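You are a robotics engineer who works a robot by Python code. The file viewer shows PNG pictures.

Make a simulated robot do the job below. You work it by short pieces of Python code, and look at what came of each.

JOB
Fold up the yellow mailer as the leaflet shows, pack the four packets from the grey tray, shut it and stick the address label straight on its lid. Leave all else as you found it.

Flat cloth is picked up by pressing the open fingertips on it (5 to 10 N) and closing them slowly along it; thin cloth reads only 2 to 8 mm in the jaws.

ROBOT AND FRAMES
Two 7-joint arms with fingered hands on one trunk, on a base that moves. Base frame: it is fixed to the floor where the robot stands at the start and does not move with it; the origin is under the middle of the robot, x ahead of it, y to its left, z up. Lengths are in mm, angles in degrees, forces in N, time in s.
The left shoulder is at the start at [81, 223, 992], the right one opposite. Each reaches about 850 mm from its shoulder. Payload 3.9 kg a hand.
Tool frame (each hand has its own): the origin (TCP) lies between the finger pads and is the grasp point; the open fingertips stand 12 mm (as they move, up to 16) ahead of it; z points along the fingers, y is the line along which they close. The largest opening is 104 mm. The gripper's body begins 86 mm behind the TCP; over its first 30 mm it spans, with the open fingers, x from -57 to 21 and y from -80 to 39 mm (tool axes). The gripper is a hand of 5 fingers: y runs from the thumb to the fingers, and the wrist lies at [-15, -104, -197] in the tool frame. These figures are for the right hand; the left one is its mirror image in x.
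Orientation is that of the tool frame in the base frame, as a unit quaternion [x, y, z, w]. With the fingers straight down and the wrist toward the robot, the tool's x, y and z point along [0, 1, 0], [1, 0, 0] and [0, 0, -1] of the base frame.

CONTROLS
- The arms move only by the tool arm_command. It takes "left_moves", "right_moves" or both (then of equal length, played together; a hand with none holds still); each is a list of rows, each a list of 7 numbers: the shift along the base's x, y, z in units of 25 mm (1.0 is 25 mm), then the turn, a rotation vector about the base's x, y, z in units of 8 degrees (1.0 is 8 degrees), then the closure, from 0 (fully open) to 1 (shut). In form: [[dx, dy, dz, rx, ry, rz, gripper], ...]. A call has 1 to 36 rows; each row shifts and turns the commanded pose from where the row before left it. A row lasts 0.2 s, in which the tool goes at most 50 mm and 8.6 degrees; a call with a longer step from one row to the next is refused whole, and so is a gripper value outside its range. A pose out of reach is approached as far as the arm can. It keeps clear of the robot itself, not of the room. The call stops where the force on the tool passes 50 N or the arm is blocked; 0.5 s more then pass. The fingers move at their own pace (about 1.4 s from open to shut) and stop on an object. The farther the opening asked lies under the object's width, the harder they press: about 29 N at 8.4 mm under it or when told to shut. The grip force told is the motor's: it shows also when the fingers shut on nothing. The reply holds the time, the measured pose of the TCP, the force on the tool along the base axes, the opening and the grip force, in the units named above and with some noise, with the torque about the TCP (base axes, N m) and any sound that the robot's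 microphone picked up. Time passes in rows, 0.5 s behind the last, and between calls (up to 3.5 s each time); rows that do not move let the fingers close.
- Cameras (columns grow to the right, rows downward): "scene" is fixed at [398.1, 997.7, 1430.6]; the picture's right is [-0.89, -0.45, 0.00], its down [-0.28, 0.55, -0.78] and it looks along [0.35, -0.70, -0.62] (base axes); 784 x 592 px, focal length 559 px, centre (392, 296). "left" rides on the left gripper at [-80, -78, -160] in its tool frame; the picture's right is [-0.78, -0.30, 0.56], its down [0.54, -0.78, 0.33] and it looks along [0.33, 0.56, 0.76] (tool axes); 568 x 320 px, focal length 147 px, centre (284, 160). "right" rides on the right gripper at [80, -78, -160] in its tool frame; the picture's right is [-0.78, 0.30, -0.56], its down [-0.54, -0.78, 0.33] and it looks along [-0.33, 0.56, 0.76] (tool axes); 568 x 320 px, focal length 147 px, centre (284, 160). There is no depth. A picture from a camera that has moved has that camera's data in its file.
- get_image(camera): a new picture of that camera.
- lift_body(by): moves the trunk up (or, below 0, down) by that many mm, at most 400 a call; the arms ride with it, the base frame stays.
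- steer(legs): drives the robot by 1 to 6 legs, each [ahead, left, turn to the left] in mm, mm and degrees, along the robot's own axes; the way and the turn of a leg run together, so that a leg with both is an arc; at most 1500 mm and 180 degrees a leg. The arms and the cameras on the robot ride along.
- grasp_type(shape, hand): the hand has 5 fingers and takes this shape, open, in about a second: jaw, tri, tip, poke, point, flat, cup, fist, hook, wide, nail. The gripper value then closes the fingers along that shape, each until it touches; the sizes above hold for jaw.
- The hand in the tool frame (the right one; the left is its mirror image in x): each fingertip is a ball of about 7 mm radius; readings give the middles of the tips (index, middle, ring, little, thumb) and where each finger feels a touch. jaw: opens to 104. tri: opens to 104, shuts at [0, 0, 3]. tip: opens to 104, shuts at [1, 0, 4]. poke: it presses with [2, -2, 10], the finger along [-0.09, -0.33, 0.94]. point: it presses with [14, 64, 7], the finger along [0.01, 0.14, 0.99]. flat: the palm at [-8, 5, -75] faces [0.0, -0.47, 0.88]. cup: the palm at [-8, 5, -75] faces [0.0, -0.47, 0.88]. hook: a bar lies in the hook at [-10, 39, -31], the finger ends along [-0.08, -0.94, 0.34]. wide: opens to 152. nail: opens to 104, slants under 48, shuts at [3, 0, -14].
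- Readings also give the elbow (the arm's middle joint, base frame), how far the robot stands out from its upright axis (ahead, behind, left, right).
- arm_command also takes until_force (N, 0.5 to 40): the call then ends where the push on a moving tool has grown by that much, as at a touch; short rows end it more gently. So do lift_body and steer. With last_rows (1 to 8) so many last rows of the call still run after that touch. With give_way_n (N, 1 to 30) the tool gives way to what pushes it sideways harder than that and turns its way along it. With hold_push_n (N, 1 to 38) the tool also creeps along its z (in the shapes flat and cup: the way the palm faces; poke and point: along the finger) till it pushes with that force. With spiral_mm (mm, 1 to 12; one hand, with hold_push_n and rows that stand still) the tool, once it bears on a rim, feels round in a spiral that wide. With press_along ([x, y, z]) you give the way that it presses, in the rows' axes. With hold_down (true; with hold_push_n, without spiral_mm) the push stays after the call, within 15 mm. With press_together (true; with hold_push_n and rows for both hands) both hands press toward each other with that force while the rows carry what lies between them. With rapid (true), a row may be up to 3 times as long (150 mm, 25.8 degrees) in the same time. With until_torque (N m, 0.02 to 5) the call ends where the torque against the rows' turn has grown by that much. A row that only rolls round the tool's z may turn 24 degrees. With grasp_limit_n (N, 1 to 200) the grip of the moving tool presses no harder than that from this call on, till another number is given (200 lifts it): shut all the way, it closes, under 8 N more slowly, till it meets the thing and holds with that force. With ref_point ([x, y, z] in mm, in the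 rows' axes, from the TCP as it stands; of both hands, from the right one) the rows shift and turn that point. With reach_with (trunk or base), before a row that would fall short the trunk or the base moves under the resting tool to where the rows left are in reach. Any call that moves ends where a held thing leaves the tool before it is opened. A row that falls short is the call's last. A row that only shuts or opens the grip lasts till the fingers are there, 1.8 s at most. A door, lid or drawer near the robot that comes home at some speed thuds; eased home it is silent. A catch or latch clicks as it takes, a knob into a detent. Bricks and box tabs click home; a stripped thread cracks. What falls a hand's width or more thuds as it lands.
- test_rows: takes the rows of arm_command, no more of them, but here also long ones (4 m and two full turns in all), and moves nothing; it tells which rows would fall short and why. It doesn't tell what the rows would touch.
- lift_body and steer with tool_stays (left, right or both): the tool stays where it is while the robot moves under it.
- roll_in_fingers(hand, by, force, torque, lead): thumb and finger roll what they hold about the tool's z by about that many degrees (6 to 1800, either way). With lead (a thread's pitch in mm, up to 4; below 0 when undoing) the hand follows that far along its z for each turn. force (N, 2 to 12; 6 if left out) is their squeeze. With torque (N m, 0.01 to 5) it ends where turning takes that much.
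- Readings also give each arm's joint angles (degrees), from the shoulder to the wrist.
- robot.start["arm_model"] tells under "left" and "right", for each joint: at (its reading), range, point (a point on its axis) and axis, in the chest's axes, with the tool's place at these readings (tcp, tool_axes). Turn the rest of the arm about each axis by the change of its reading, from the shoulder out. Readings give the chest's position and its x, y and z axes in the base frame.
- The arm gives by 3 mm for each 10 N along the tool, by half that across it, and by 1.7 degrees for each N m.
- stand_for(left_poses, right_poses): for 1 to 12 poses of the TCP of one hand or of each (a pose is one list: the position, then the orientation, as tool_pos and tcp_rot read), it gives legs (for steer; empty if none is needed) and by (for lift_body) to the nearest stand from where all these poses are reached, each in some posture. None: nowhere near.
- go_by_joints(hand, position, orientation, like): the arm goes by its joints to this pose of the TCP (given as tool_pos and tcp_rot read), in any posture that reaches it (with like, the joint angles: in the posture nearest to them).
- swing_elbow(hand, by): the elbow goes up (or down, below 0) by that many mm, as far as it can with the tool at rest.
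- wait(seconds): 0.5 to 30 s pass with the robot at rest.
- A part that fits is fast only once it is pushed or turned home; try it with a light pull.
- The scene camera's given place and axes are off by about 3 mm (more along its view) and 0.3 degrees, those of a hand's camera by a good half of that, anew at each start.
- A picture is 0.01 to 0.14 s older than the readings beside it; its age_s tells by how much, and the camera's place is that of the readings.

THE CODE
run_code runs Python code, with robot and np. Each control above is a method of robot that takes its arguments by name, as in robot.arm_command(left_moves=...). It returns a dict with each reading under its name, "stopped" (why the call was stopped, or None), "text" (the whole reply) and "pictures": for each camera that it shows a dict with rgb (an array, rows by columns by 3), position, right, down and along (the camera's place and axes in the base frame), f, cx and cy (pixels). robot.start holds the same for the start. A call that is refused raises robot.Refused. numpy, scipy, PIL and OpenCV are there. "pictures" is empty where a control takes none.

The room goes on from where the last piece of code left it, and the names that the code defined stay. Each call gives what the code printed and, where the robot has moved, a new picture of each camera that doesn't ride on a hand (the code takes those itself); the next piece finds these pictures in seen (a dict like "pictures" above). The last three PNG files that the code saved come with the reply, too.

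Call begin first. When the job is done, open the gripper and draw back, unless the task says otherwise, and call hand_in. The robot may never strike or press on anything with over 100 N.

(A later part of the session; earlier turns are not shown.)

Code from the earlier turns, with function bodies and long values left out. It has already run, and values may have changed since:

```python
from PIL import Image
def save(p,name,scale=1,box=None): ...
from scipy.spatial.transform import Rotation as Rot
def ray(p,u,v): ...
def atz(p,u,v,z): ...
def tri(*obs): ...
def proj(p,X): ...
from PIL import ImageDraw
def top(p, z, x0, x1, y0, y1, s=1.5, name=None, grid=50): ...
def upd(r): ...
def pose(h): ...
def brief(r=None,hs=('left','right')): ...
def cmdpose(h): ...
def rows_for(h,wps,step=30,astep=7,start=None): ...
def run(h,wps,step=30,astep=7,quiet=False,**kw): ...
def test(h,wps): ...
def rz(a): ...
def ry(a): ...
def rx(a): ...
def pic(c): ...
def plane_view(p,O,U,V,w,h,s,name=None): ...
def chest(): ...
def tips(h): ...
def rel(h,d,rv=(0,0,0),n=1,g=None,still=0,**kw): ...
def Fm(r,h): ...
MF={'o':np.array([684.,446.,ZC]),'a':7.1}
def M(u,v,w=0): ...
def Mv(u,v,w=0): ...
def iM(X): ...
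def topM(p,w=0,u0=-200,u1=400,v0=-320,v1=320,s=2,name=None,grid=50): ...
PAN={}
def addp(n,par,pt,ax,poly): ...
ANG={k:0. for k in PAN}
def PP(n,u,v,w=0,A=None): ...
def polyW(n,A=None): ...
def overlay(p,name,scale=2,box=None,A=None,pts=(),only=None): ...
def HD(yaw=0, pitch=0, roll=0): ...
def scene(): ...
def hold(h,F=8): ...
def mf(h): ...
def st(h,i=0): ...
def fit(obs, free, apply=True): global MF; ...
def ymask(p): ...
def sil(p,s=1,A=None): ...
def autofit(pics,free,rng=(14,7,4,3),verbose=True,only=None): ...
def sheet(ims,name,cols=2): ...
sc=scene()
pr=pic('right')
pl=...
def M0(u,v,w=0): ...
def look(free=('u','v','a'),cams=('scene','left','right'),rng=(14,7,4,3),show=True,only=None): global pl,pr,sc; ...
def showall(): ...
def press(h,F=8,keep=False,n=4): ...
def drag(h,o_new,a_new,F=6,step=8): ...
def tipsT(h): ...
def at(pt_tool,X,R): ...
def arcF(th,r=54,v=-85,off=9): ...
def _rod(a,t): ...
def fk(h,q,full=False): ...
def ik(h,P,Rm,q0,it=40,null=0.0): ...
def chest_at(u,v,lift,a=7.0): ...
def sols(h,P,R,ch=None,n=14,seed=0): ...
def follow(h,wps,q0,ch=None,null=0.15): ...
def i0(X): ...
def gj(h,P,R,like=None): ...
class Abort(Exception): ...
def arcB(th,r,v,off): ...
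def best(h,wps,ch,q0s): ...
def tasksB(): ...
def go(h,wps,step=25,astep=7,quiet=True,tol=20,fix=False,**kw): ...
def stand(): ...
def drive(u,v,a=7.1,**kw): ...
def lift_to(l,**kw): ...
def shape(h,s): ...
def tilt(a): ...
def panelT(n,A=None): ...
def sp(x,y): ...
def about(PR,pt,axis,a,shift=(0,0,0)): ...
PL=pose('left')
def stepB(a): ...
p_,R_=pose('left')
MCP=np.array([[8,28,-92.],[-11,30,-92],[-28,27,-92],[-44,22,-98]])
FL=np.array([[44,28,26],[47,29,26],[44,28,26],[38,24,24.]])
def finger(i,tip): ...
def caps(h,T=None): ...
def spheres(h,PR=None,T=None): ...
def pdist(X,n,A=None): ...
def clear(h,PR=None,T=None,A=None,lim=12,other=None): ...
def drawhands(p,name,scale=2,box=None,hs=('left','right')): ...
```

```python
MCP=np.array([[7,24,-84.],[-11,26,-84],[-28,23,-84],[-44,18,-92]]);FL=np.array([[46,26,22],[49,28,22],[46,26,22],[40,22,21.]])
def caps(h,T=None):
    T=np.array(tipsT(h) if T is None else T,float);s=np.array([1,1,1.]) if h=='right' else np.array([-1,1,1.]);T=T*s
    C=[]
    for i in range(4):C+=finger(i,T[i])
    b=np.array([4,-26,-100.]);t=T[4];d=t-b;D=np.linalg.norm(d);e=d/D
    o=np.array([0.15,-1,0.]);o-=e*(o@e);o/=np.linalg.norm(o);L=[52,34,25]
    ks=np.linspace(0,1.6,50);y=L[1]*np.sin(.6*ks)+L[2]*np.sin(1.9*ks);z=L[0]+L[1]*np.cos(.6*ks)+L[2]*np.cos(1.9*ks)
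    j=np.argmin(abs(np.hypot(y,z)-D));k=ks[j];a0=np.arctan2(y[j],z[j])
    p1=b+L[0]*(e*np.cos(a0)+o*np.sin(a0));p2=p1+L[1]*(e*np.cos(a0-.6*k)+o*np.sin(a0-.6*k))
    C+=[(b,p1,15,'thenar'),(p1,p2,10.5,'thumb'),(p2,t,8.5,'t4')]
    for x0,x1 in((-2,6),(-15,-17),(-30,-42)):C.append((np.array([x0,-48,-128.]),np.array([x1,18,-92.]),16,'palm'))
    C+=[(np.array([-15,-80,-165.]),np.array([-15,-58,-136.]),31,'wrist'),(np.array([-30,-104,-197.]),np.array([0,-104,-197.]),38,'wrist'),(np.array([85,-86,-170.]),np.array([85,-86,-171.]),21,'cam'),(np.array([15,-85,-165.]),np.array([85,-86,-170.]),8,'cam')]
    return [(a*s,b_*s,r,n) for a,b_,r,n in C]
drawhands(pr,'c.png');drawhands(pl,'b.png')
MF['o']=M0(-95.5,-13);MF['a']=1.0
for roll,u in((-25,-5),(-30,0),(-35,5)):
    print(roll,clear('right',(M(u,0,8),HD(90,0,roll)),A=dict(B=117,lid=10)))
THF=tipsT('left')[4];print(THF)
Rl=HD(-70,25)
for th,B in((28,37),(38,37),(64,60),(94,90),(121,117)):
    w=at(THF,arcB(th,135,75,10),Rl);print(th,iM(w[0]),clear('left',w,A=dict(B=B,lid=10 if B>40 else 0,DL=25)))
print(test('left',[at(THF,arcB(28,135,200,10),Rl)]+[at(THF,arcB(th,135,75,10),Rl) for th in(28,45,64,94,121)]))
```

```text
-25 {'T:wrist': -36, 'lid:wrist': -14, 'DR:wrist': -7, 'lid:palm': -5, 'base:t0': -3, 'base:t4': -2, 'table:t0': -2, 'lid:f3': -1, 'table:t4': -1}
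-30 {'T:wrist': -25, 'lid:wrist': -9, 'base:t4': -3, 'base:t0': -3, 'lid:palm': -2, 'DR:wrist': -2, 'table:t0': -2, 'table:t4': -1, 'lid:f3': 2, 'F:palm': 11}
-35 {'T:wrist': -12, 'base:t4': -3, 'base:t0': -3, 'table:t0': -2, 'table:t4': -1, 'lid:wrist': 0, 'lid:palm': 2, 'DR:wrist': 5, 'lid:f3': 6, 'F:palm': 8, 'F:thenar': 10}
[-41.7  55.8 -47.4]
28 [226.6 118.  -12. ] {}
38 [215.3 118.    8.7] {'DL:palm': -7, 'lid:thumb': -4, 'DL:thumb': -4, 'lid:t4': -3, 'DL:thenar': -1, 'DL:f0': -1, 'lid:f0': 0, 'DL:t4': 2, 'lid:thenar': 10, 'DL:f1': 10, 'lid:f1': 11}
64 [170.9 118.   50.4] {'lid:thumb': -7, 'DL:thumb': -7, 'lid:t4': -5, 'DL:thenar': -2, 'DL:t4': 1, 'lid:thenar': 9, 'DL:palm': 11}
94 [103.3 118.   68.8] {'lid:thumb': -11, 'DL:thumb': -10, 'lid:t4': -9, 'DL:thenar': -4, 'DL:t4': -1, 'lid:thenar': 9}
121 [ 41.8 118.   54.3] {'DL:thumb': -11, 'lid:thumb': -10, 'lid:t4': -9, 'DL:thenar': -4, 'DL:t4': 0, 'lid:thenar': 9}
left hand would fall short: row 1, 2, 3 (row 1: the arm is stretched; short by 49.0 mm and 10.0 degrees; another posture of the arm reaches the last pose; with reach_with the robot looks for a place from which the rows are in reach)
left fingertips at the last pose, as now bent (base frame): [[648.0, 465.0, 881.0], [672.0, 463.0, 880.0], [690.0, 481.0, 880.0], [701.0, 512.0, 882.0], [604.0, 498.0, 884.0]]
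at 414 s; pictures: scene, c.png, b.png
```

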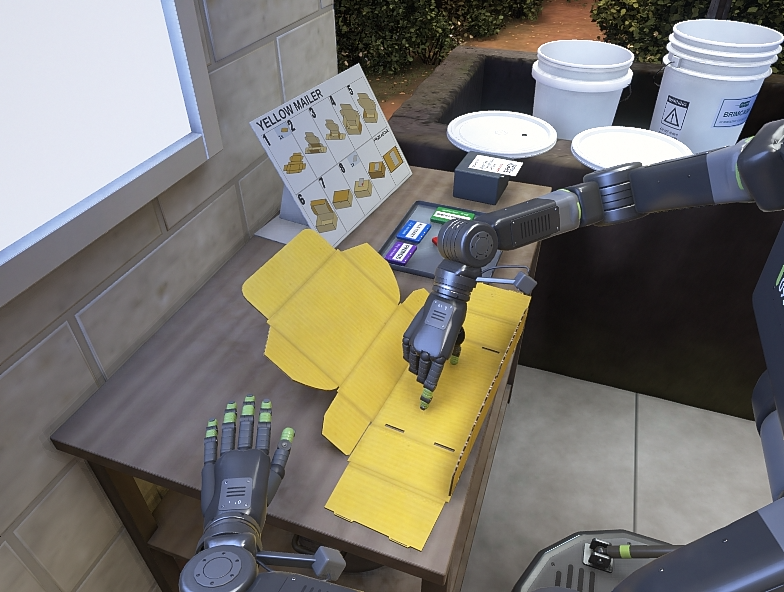

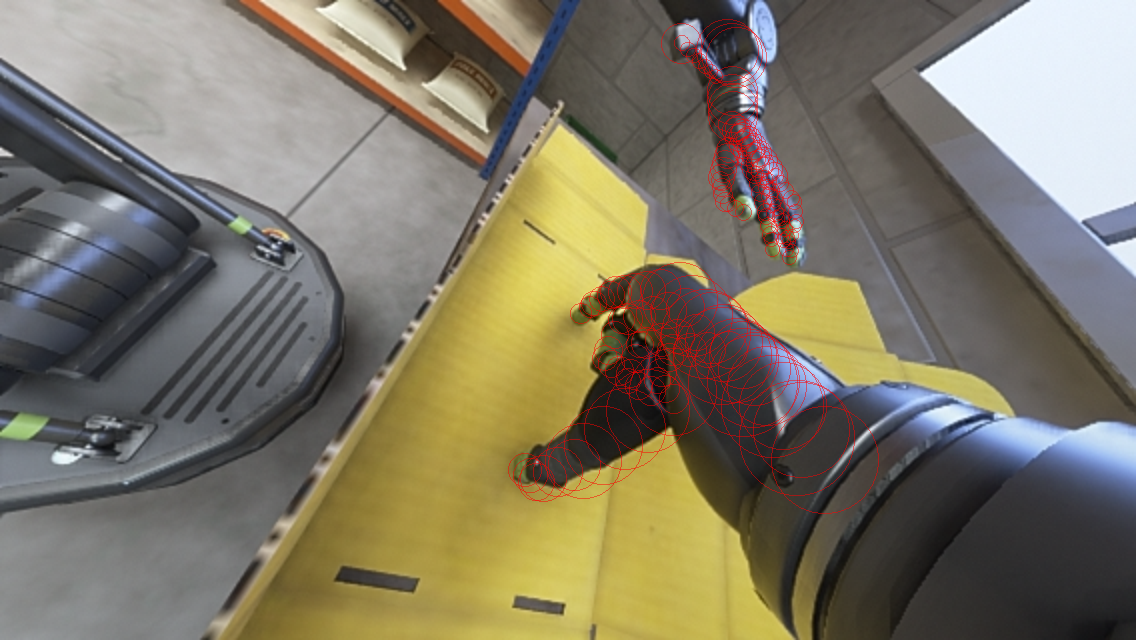

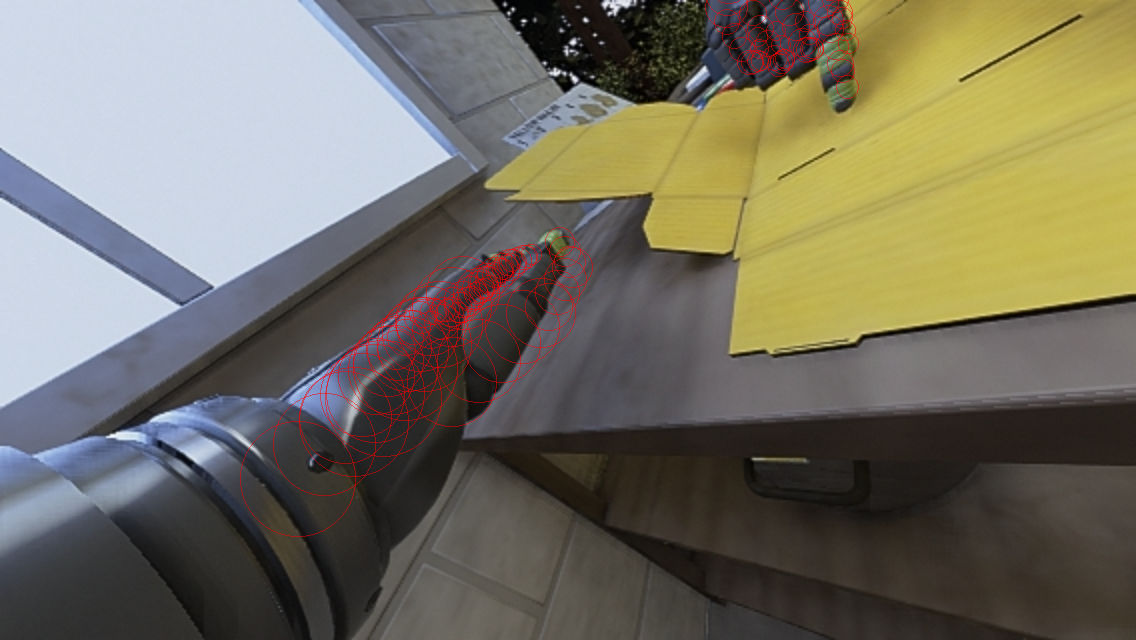

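```python
go('right',[(pose('right')[0]+[0,0,75],None)])
go('left',[(pose('left')[0]+Mv(-30,10,60),None)])
lift_to(90)
Rh=HD(90,0,-33)
Rl=HD(-62,22)
wl=[at(THF,arcB(45,125,215,10),Rl),at(THF,arcB(27,125,200,10),Rl),at(THF,arcB(27,120,80,10),Rl)]
print(test('left',wl+[at(THF,arcB(th,120,80,10),Rl) for th in(45,64,94,121)]))
for w in wl+[at(THF,arcB(27,122,v,10),Rl) for v in(170,140,110)]: print(clear('left',w))
print(test('right',[(M(3,-25,50),Rh),(M(3,-25,8),Rh)]))
look(('u','v','a','B','lid','DL','SR'),cams=('scene','right'))
```

```text
lift [-215.0, 176.0] None
every row is in reach
left fingertips at the last pose, as now bent (base frame): [[661.0, 476.0, 865.0], [685.0, 478.0, 864.0], [701.0, 497.0, 864.0], [708.0, 530.0, 867.0], [613.0, 503.0, 870.0]]
{}
{}
{'DL:palm': 7}
{}
{}
{}
every row is in reach
right fingertips at the last pose, as now bent (base frame): [[595.0, 456.0, 767.0], [577.0, 394.0, 813.0], [586.0, 390.0, 828.0], [592.0, 390.0, 840.0], [597.0, 339.0, 767.0]]
fit o [-95.7 -12.4   0. ] a 0.8 {'B': 35.3, 'lid': 1.6, 'DL': 20.4, 'SR': 10.2} n 289 med 0.62
at 420 s; pictures: scene, a.png, b.png, c.png
```

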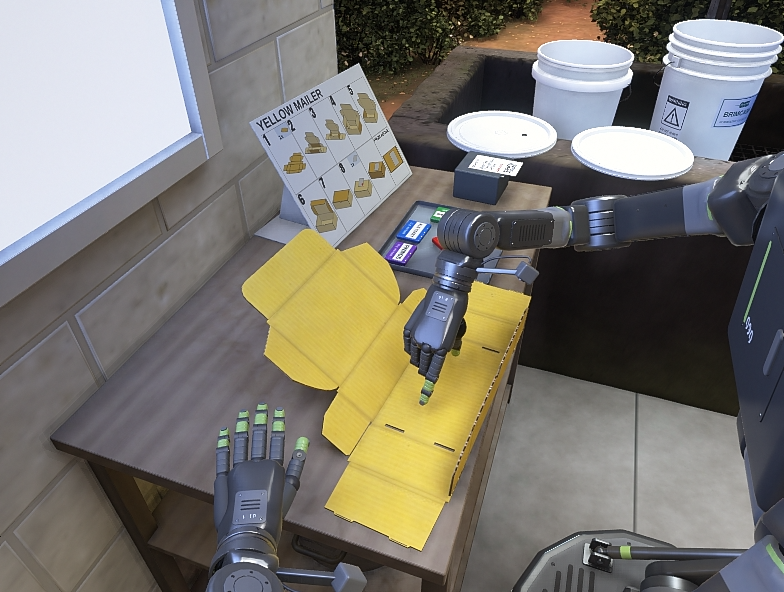

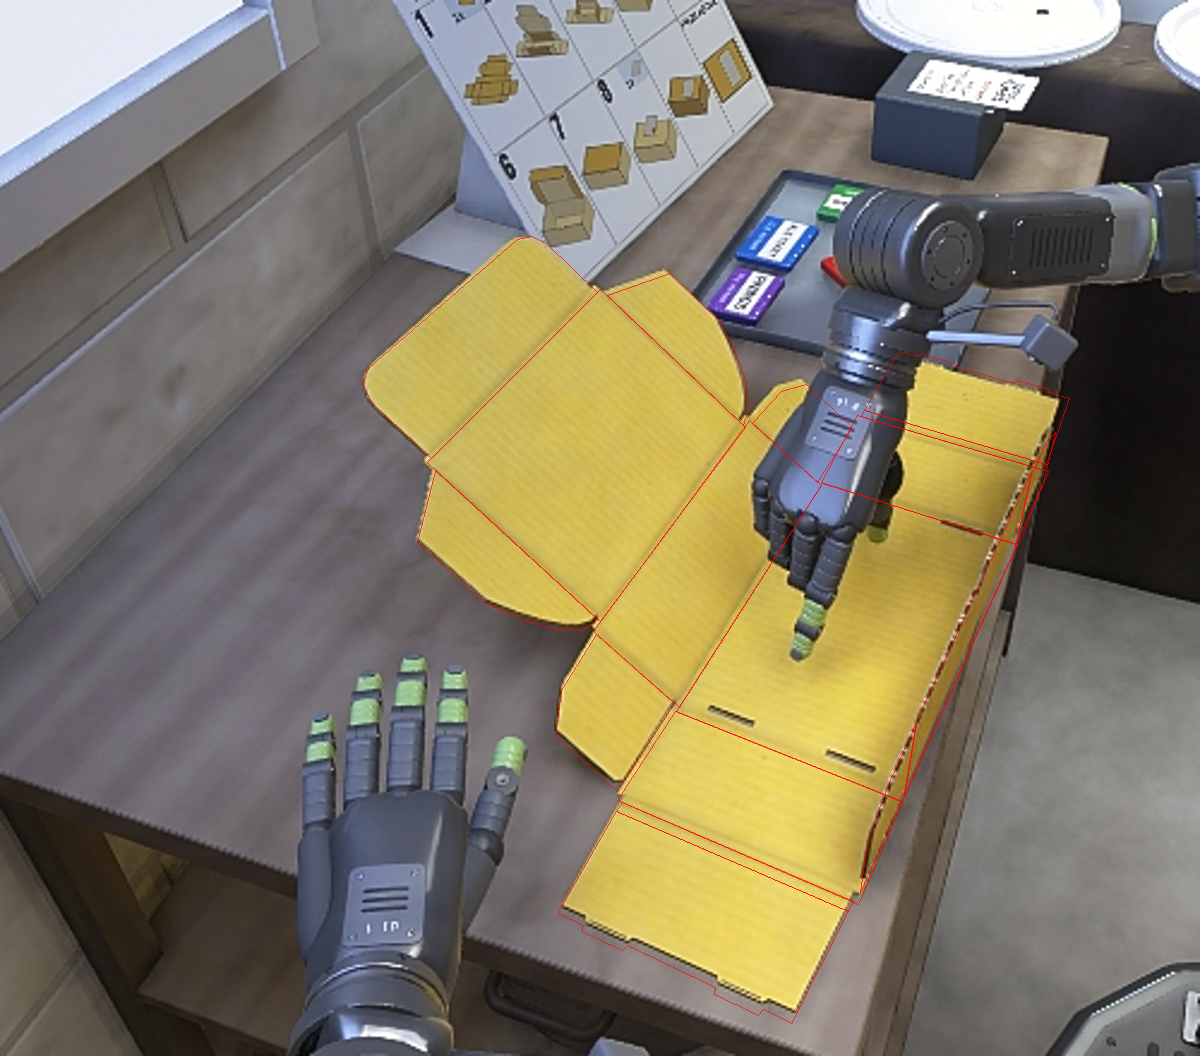

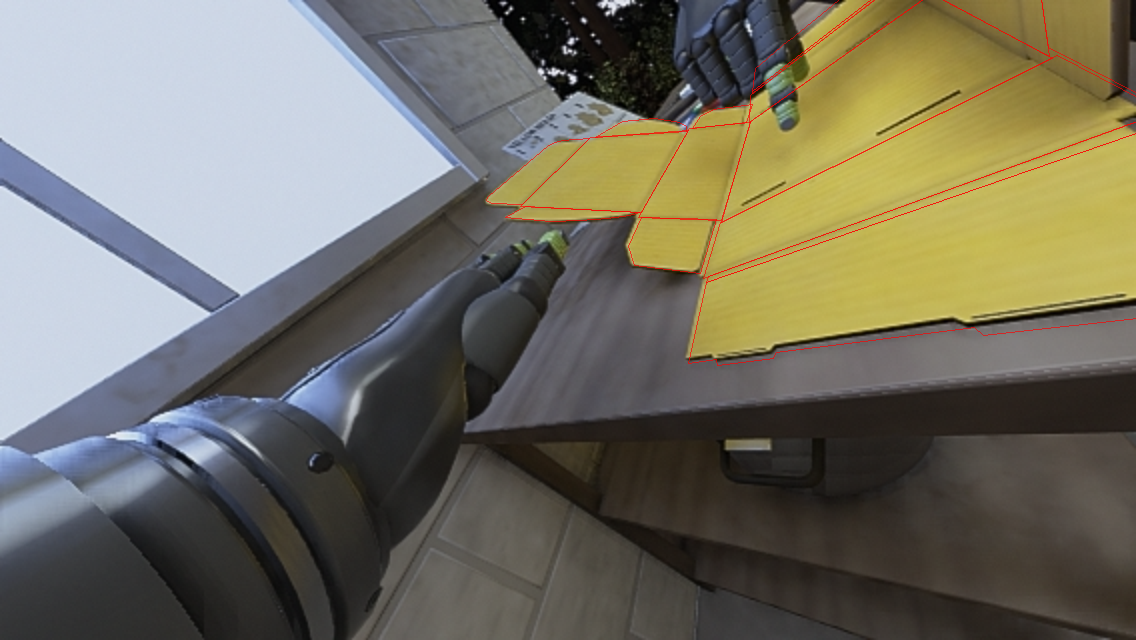

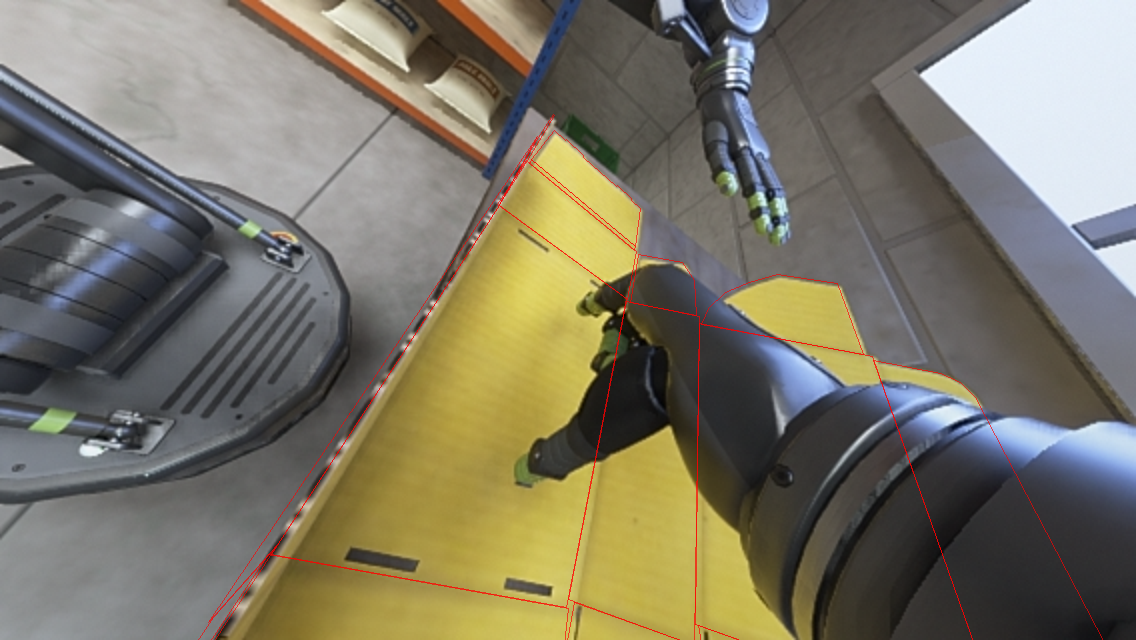

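```python
MF['o']=M0(-95.5,-15.5);ANG['SR']=6
go('right',[(M(3,-25,45),Rh),(M(3,-25,22),Rh)],fix=True)
press('right',17,keep=True,n=6)
go('left',wl,step=15)
for th in (40,55,70,85):
    go('left',[at(THF,arcB(th-7,120,80,10),Rl),at(THF,arcB(th,120,80,10),Rl)],step=7);upd(robot.wait(seconds=0.5));print(th,end=' ');st('left',4)
ANG.update(B=85,lid=10,DL=28);st('right')
look(('u','v','a','B','lid','DL'),cams=('scene','right'))
```

```text
right tip [ 5.9 34.2  6.7] tcp [  3.7 -24.9   7.6] F [-1.8 -1.1 13.6] touch [[1.4, 60.7, 5.4], None, None, None, [2.1, -66.5, 7.2]] stop  {}
40 left tip [174.6  80.7  71. ] tcp [191.9 131.    5.7] F [ 0.1 -0.3 -0.6] touch [None, None, None, None, [-28.1, 26.0, -71.9]] stop  {}
55 left tip [154.4  78.8  91.5] tcp [172.7 128.9  26.3] F [ 1.4 -0.1 -0.6] touch [None, None, None, None, [-39.7, 30.8, -65.5]] stop  {}
70 left tip [125.5  78.7 110.6] tcp [144.7 129.5  46.4] F [ 1.4  0.4 -1.4] touch [None, None, None, None, [-36.3, 28.7, -67.2]] stop  {}
85 left tip [ 96.5  78.2 115.3] tcp [115.6 128.9  51.1] F [1.5 0.4 0.3] touch [None, None, None, None, [-34.7, 25.8, -65.8]] stop  {}
right tip [ 6.  35.6  5.3] tcp [  4.6 -24.4   6.9] F [-1.6 -2.9 16.5] touch [[3.4, 62.7, 6.1], None, None, None, [1.7, -66.3, 6.7]] stop  {}
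fit o [-95.9 -14.2   0. ] a 1.0 {'B': 82.3, 'lid': 8.4, 'DL': 20.9} n 290 med 0.78
at 444 s; pictures: scene, a.png, b.png, c.png
```

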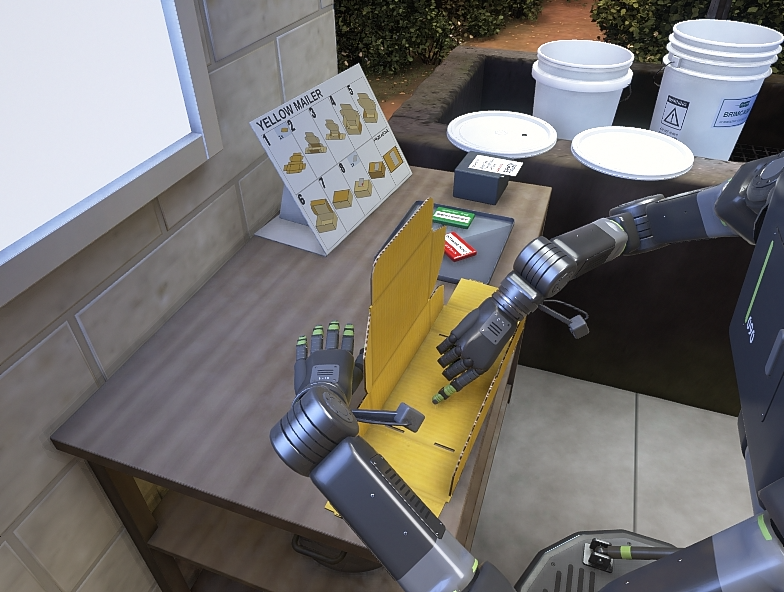

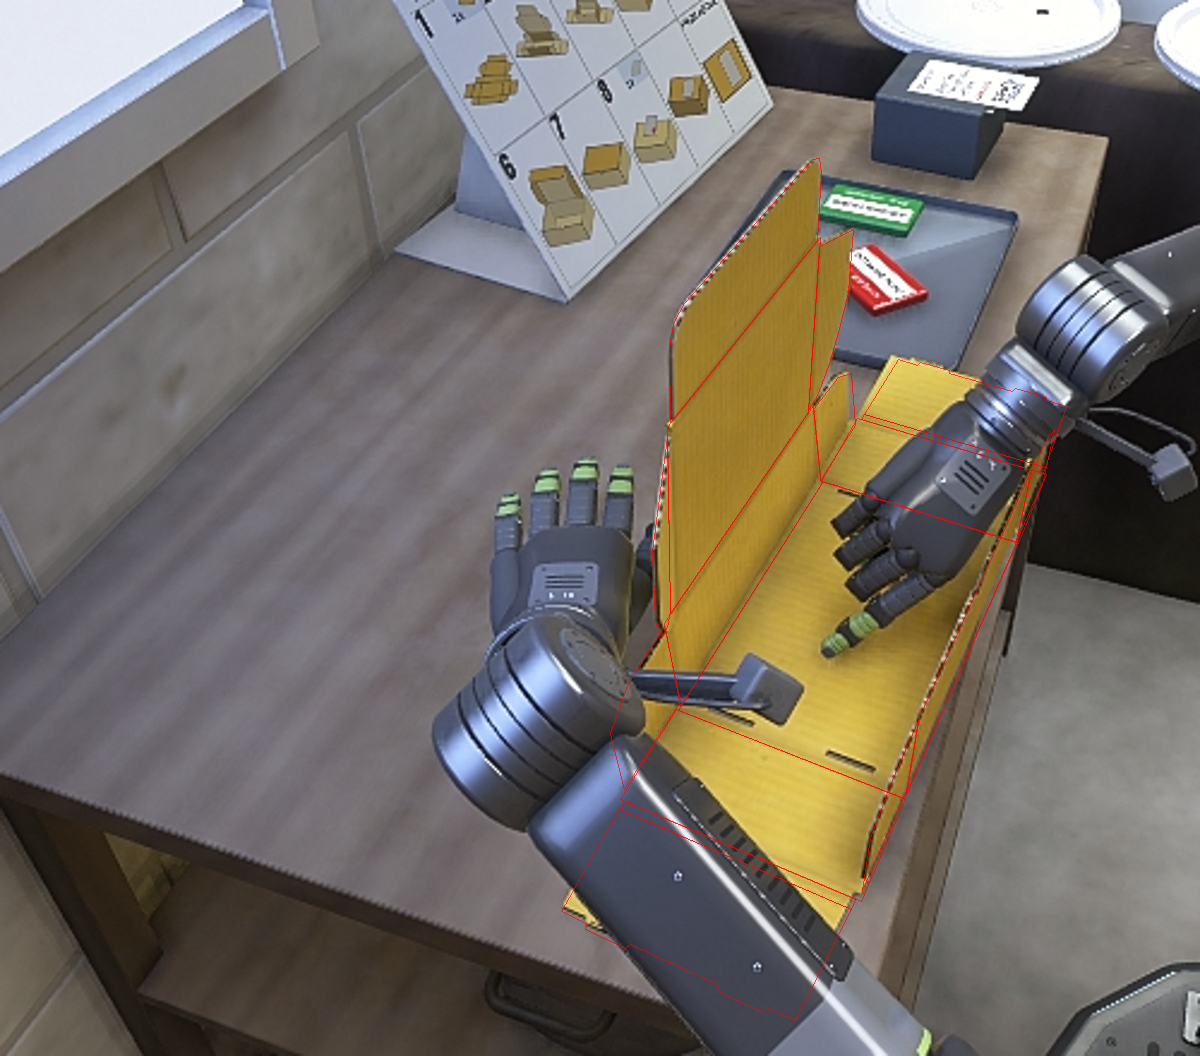

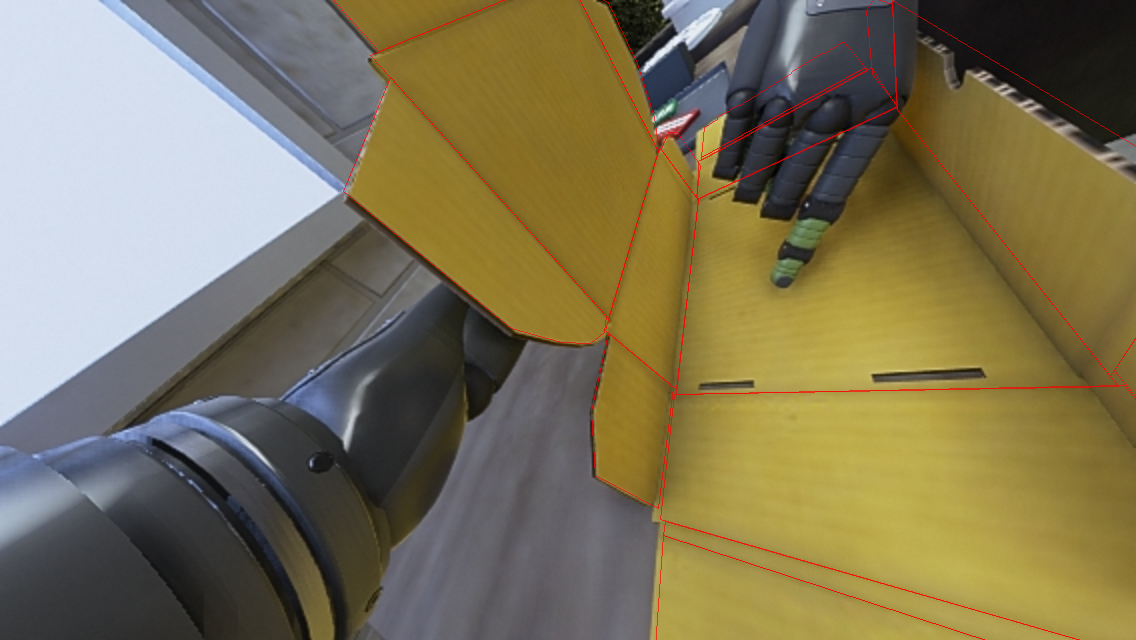

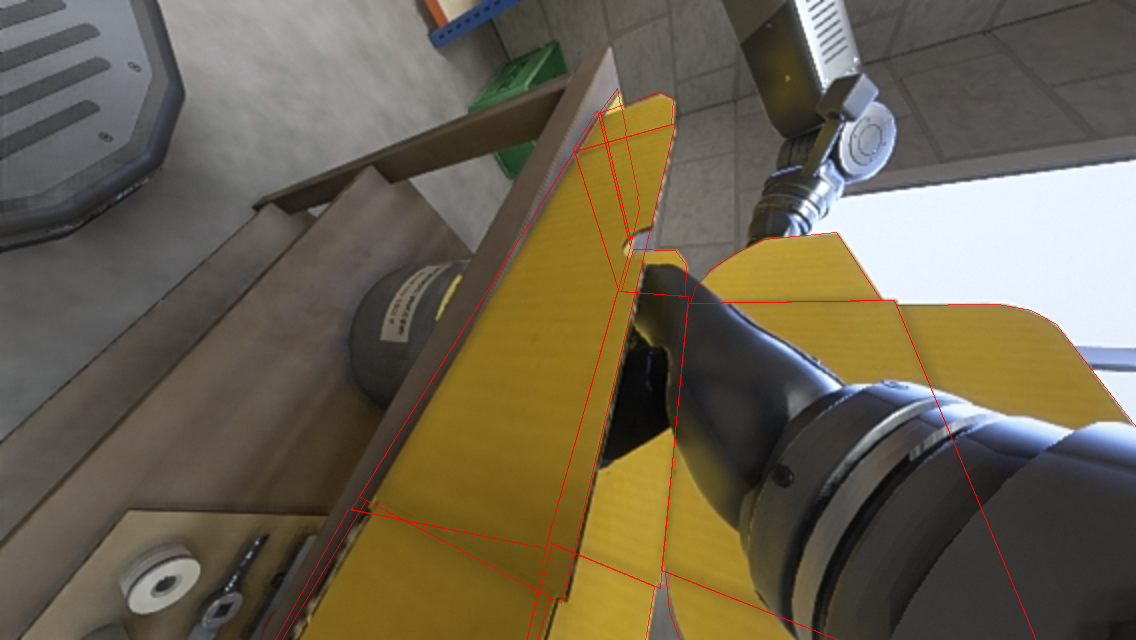

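```python
for th in (100,110,117):
    go('left',[at(THF,arcB(th-5,120,80,10),Rl),at(THF,arcB(th,120,80,10),Rl)],step=6);upd(robot.wait(seconds=0.5));print(th,end=' ');st('left',4)
ANG.update(B=114);st('right')
look(('u','v','a','B','lid','DL'),cams=('scene','right'),show=False);overlay(sc,'a.png',2.4,(90,130,590,570))
go('left',[at(THF,arcB(th,120,80,10),Rl) for th in(105,90,75)],step=8)
ANG.update(B=89,lid=0)
look(('u','v','a','B','lid','DL'),cams=('scene','right'),show=False);overlay(sc,'b.png',2.4,(90,130,590,570));overlay(pl,'c.png')
```

```text
100 left tip [ 63.5  81.6 121.8] tcp [ 82.5 131.9  56.8] F [ 1.3  0.1 -0.3] touch [None, None, None, None, [-41.9, 31.9, -57.7]] stop  {}
110 left tip [ 41.6  77.6 116.6] tcp [ 62.9 127.7  51.5] F [0.9 0.3 0.3] touch [None, None, None, None, [-34.5, 24.4, -62.5]] stop  {}
117 left tip [ 29.1  80.3 111.3] tcp [ 49.5 130.4  45.8] F [ 1.3  0.3 -0.1] touch [None, None, None, None, [-35.2, 27.6, -60.7]] stop  {}
right tip [ 5.8 35.   4.6] tcp [  5.  -25.5   6.8] F [-1.4 -2.6 15.6] touch [[2.8, 61.3, 4.2], None, None, None, [2.3, -65.4, 6.7]] stop  {}
fit o [-91.4  -9.8   0. ] a 2.6 {'B': 108.6, 'lid': 16.8, 'DL': 27.5} n 254 med 0.72
fit o [-96.  -14.4   0. ] a 1.1 {'B': 84.3, 'lid': 9.2, 'DL': 21.9} n 316 med 0.82
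at 462 s; pictures: scene, a.png, b.png, c.png
```

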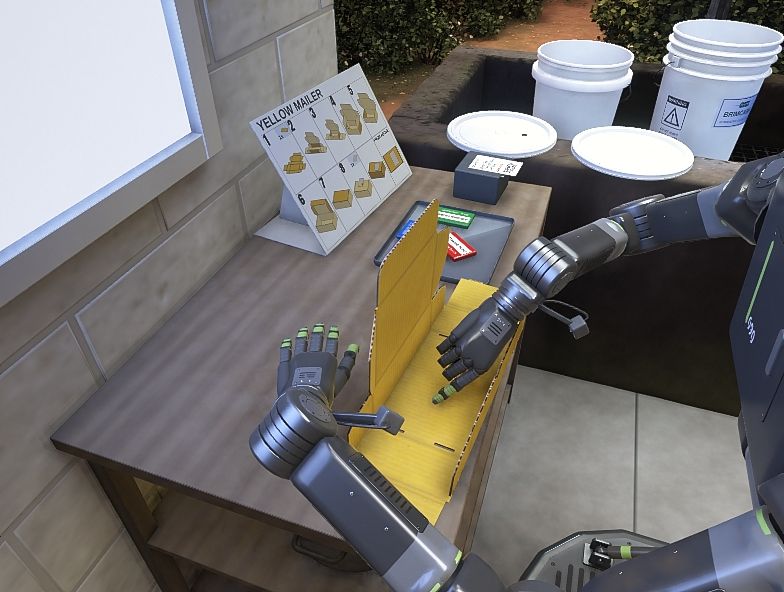

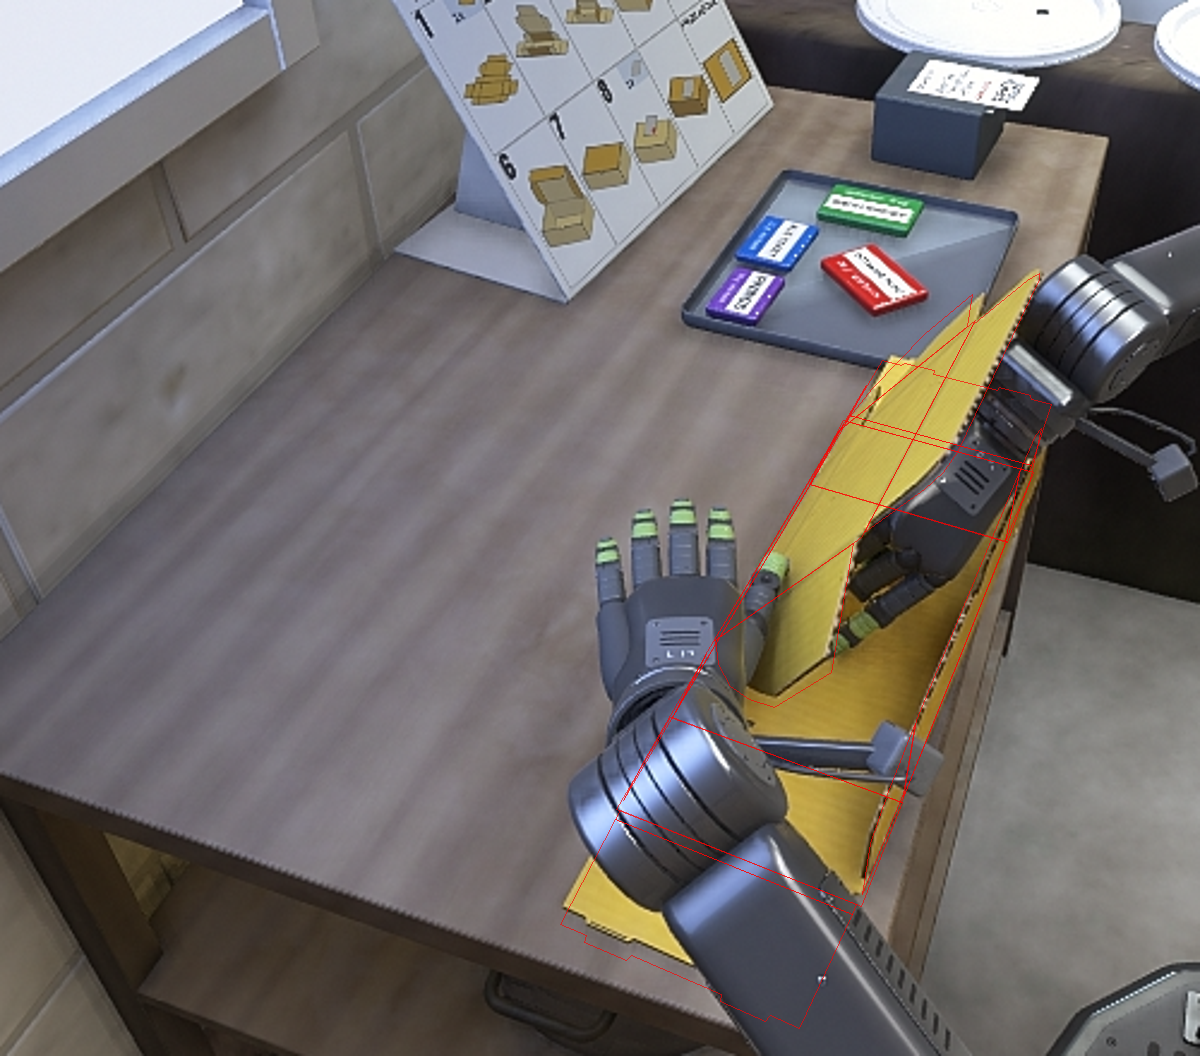

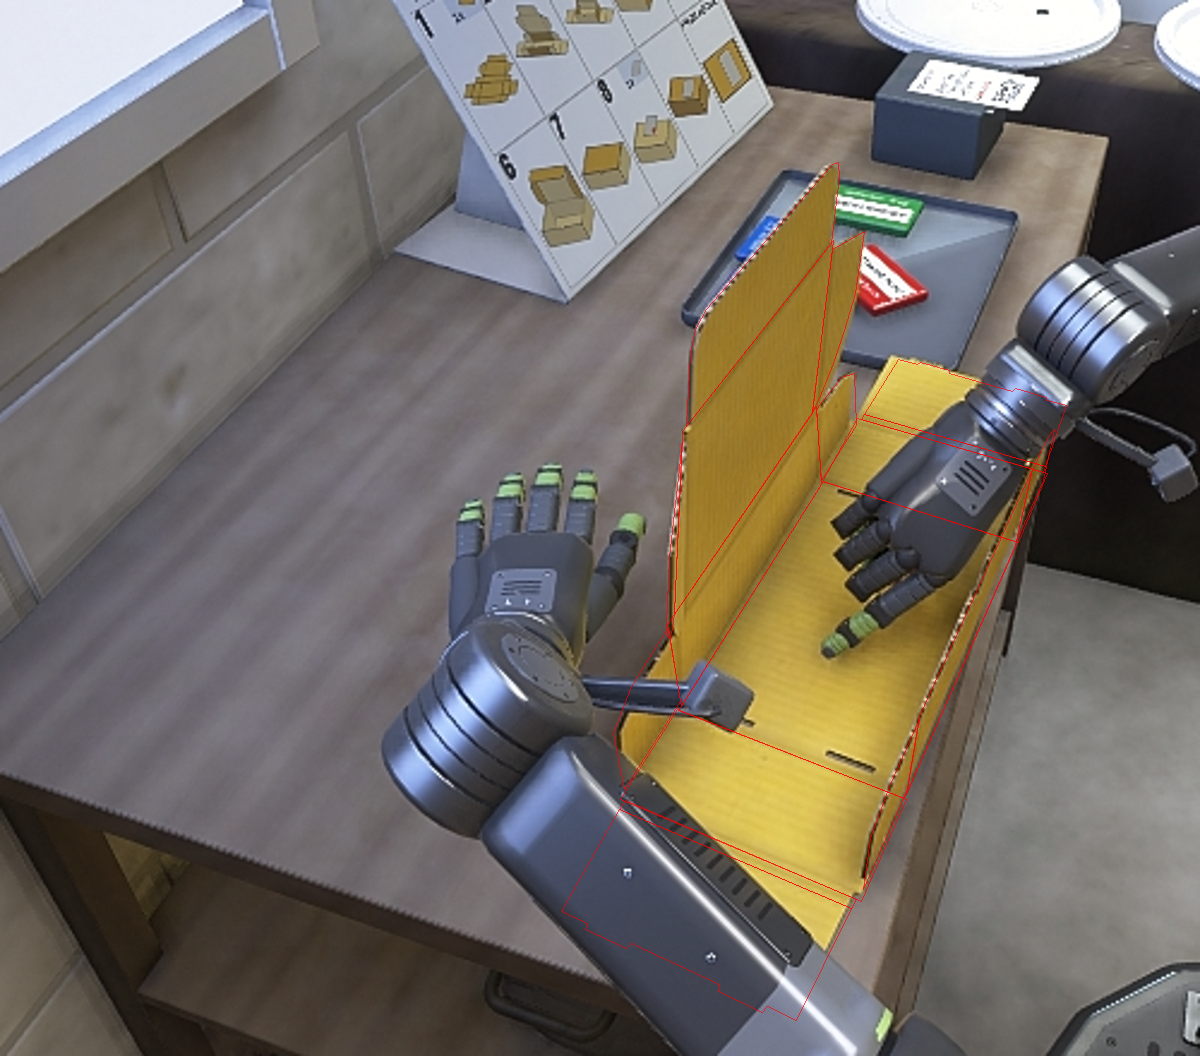

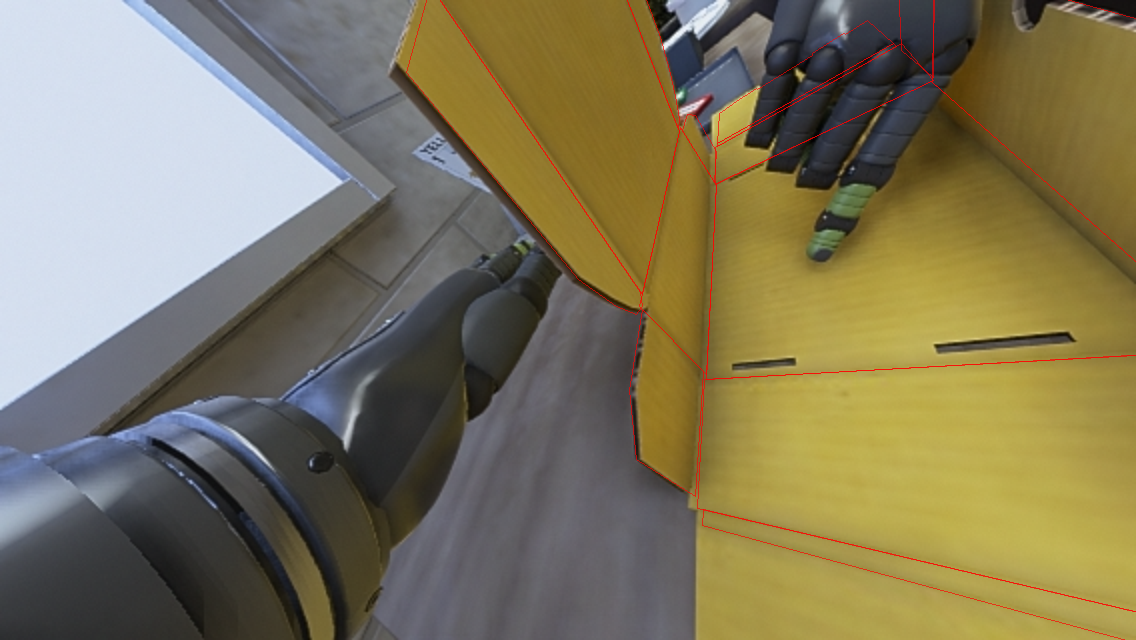

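```python
go('left',[at(THF,arcB(th,100,80,10),Rl) for th in(75,90,105,115,121)],step=6);st('left',4);st('right')
go('left',[at(THF,arcB(th,100,80,10),Rl) for th in(105,90,72)],step=8)
ANG.update(B=88,lid=9)
look(('u','v','a','B','lid','DL','F'),cams=('scene','right','left'),show=False);overlay(sc,'b.png',2.4,(90,130,590,570));overlay(pl,'c.png')
```

```text
left tip [33.4 80.8 93.1] tcp [ 50.7 130.1  27.5] F [2.3 0.4 0.8] touch [None, None, None, None, [-39.7, 31.3, -54.9]] stop  {}
right tip [ 5.5 34.7  5.4] tcp [  4.9 -25.3   6.6] F [-2.6 -2.6 16.9] touch [[2.8, 62.5, 5.0], None, None, None, [0.6, -66.2, 6.9]] stop  {}
fit o [-95.7 -12.5   0. ] a 1.1 {'B': 88.8, 'lid': 7.3, 'DL': 19.6, 'F': 90.4} n 351 med 0.84
at 473 s; pictures: scene, b.png, c.png
```

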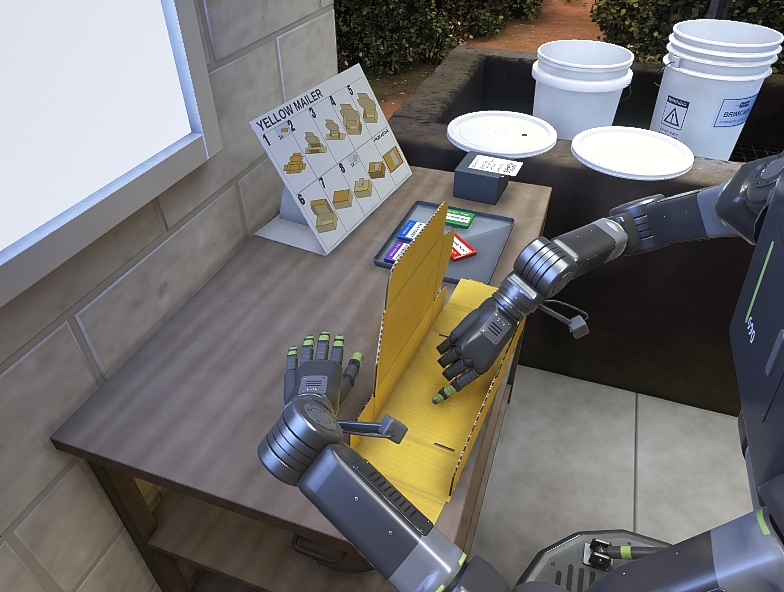

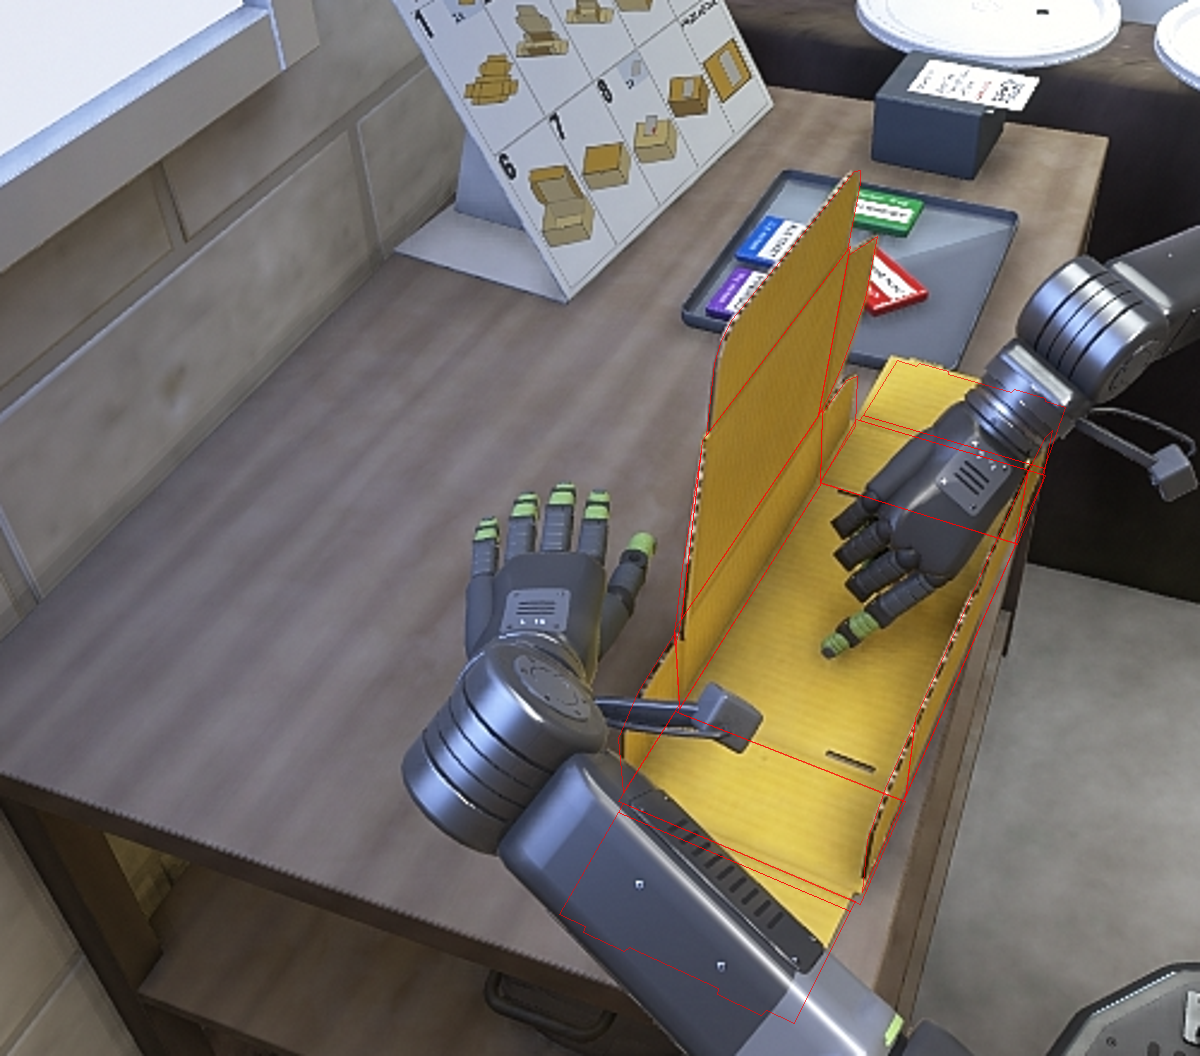

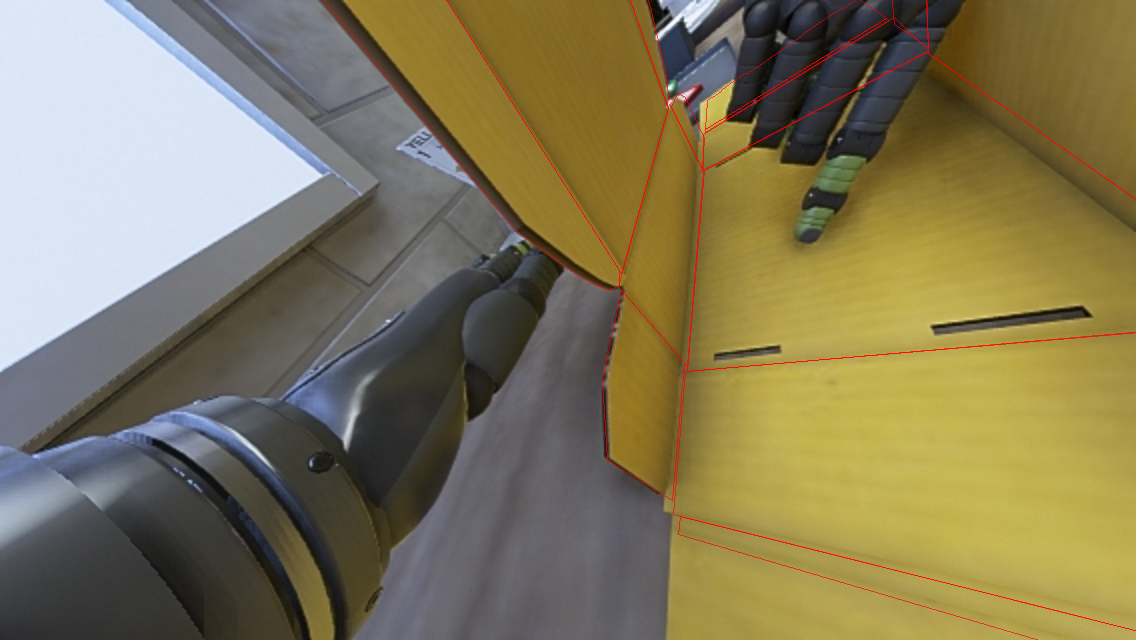

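```python
p_,R_=pose('left');go('left',[(p_+Mv(-10,130,20),R_),(M(0,300,130),HD(-70,10))])
shape('left','point');TP=tipsT('left');print(TP)
MF['o']=M0(-95.7,-14.5)
def earpt(e,ph,r=52,off=8.5,w=42):
    su=-1 if e[1]=='F' else 1;sv=1 if e[2]=='L' else -1;t=np.radians(ph)
    return M(su*(74-r*np.sin(t)+off*np.cos(t)),sv*(114+r*np.cos(t)+off*np.sin(t)),w)
def worst(h,e,Rf,T,other=None,**kw):
    o={}
    for ph in(-12,0,20,45,70,95,118):
        c=clear(h,at(T[0],earpt(e,ph,**kw),Rf(ph)),T,A={e:max(ph,0)},lim=10,other=other)
        for k,v in c.items():
            if k!=e+':t0' and (k not in o or v<o[k][0]) and v<15:o[k]=(v,ph)
    return o
oth=spheres('right')
for e in('eFL','eBL'):
    for yaw,pit in((-90,10),(-90,30),(-70,20),(-70,30),(-50,25),(-105,25)):
        print(e,yaw,pit,worst('left',e,lambda ph:HD(yaw,pit),TP,oth))
```

```text
[[-13.9  64.6  -0.2]
 [  9.2  -7.6 -53.2]
 [ 24.5 -10.2 -59. ]
 [ 38.  -11.4 -61.3]
 [-18.   32.9 -25.9]]
eFL -90 10 {'eFL:f0': (-2, 0), 'DL:palm': (2, 118), 'DL:f3': (7, 118)}
eFL -90 30 {'eFL:f0': (-3, 0)}
eFL -70 20 {'eFL:f0': (2, 0)}
eFL -70 30 {'eFL:f0': (2, 0)}
eFL -50 25 {'eFL:f0': (5, 118), 'eFL:t4': (9, 118)}
eFL -105 25 {'eFL:f0': (-6, 0), 'DL:palm': (-7, 118), 'DL:f3': (-2, 118)}
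eBL -90 10 {'eBL:f0': (-1, 0), 'eBL:t4': (10, 0), 'DL:palm': (-14, 118), 'DL:f1': (-4, 118), 'DL:f2': (-3, 118), 'DL:f3': (8, 118)}
eBL -90 30 {'eBL:f0': (-1, 0)}
eBL -70 20 {'eBL:t4': (4, -12), 'eBL:f0': (-5, 0)}
eBL -70 30 {'eBL:f0': (-6, 0), 'eBL:t4': (5, -12)}
eBL -50 25 {'eBL:f0': (-7, 0), 'eBL:t4': (3, -12)}
eBL -105 25 {'eBL:f0': (2, 0), 'DL:f1': (1, 118), 'DL:palm': (3, 118), 'DL:f0': (5, 118)}
at 480 s; pictures: scene
```

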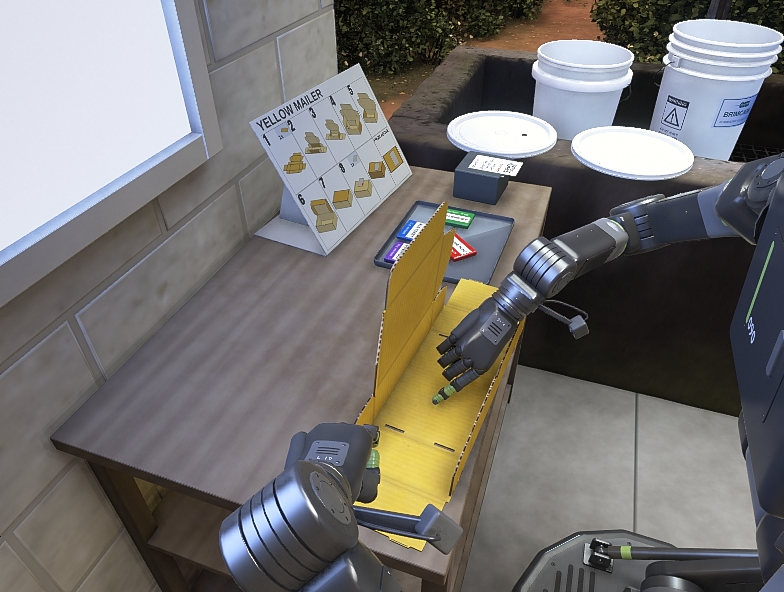

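```python
def fold_ear(h,e,R,ph0,ph1,approach=True,T=None,**kw):
    T=tipsT(h)[0] if T is None else T
    sv=1 if e[2]=='L' else -1
    phs=list(np.arange(ph0,ph1,15))+[ph1]
    go(h,[at(T,earpt(e,ph,**kw),R) for ph in phs],step=7);upd(robot.wait(seconds=0.5));st(h)
    go(h,[at(T,earpt(e,ph,**kw),R) for ph in(ph1-15,ph1-30,ph1-45)],step=10)
R=HD(-70,25)
go('left',[at(TP[0],M(-100,215,120),R),at(TP[0],M(-100,200,42),R),at(TP[0],earpt('eFL',-12),R)],step=20)
fold_ear('left','eFL',R,-12,108)
ANG['eFL']=85
look(('eFL',),cams=('scene','left'))
```

```text
left tip [-21.6 105.2  40.2] tcp [-28.  162.4  15.4] F [0.3 1.1 0.4] touch [[-18.0, 68.2, 6.2], None, None, None, None] stop  {}
fit o [-95.7 -14.5   0. ] a 1.1 {'eFL': 85.0} n 396 med 0.82
at 494 s; pictures: scene, a.png, b.png, c.png
```

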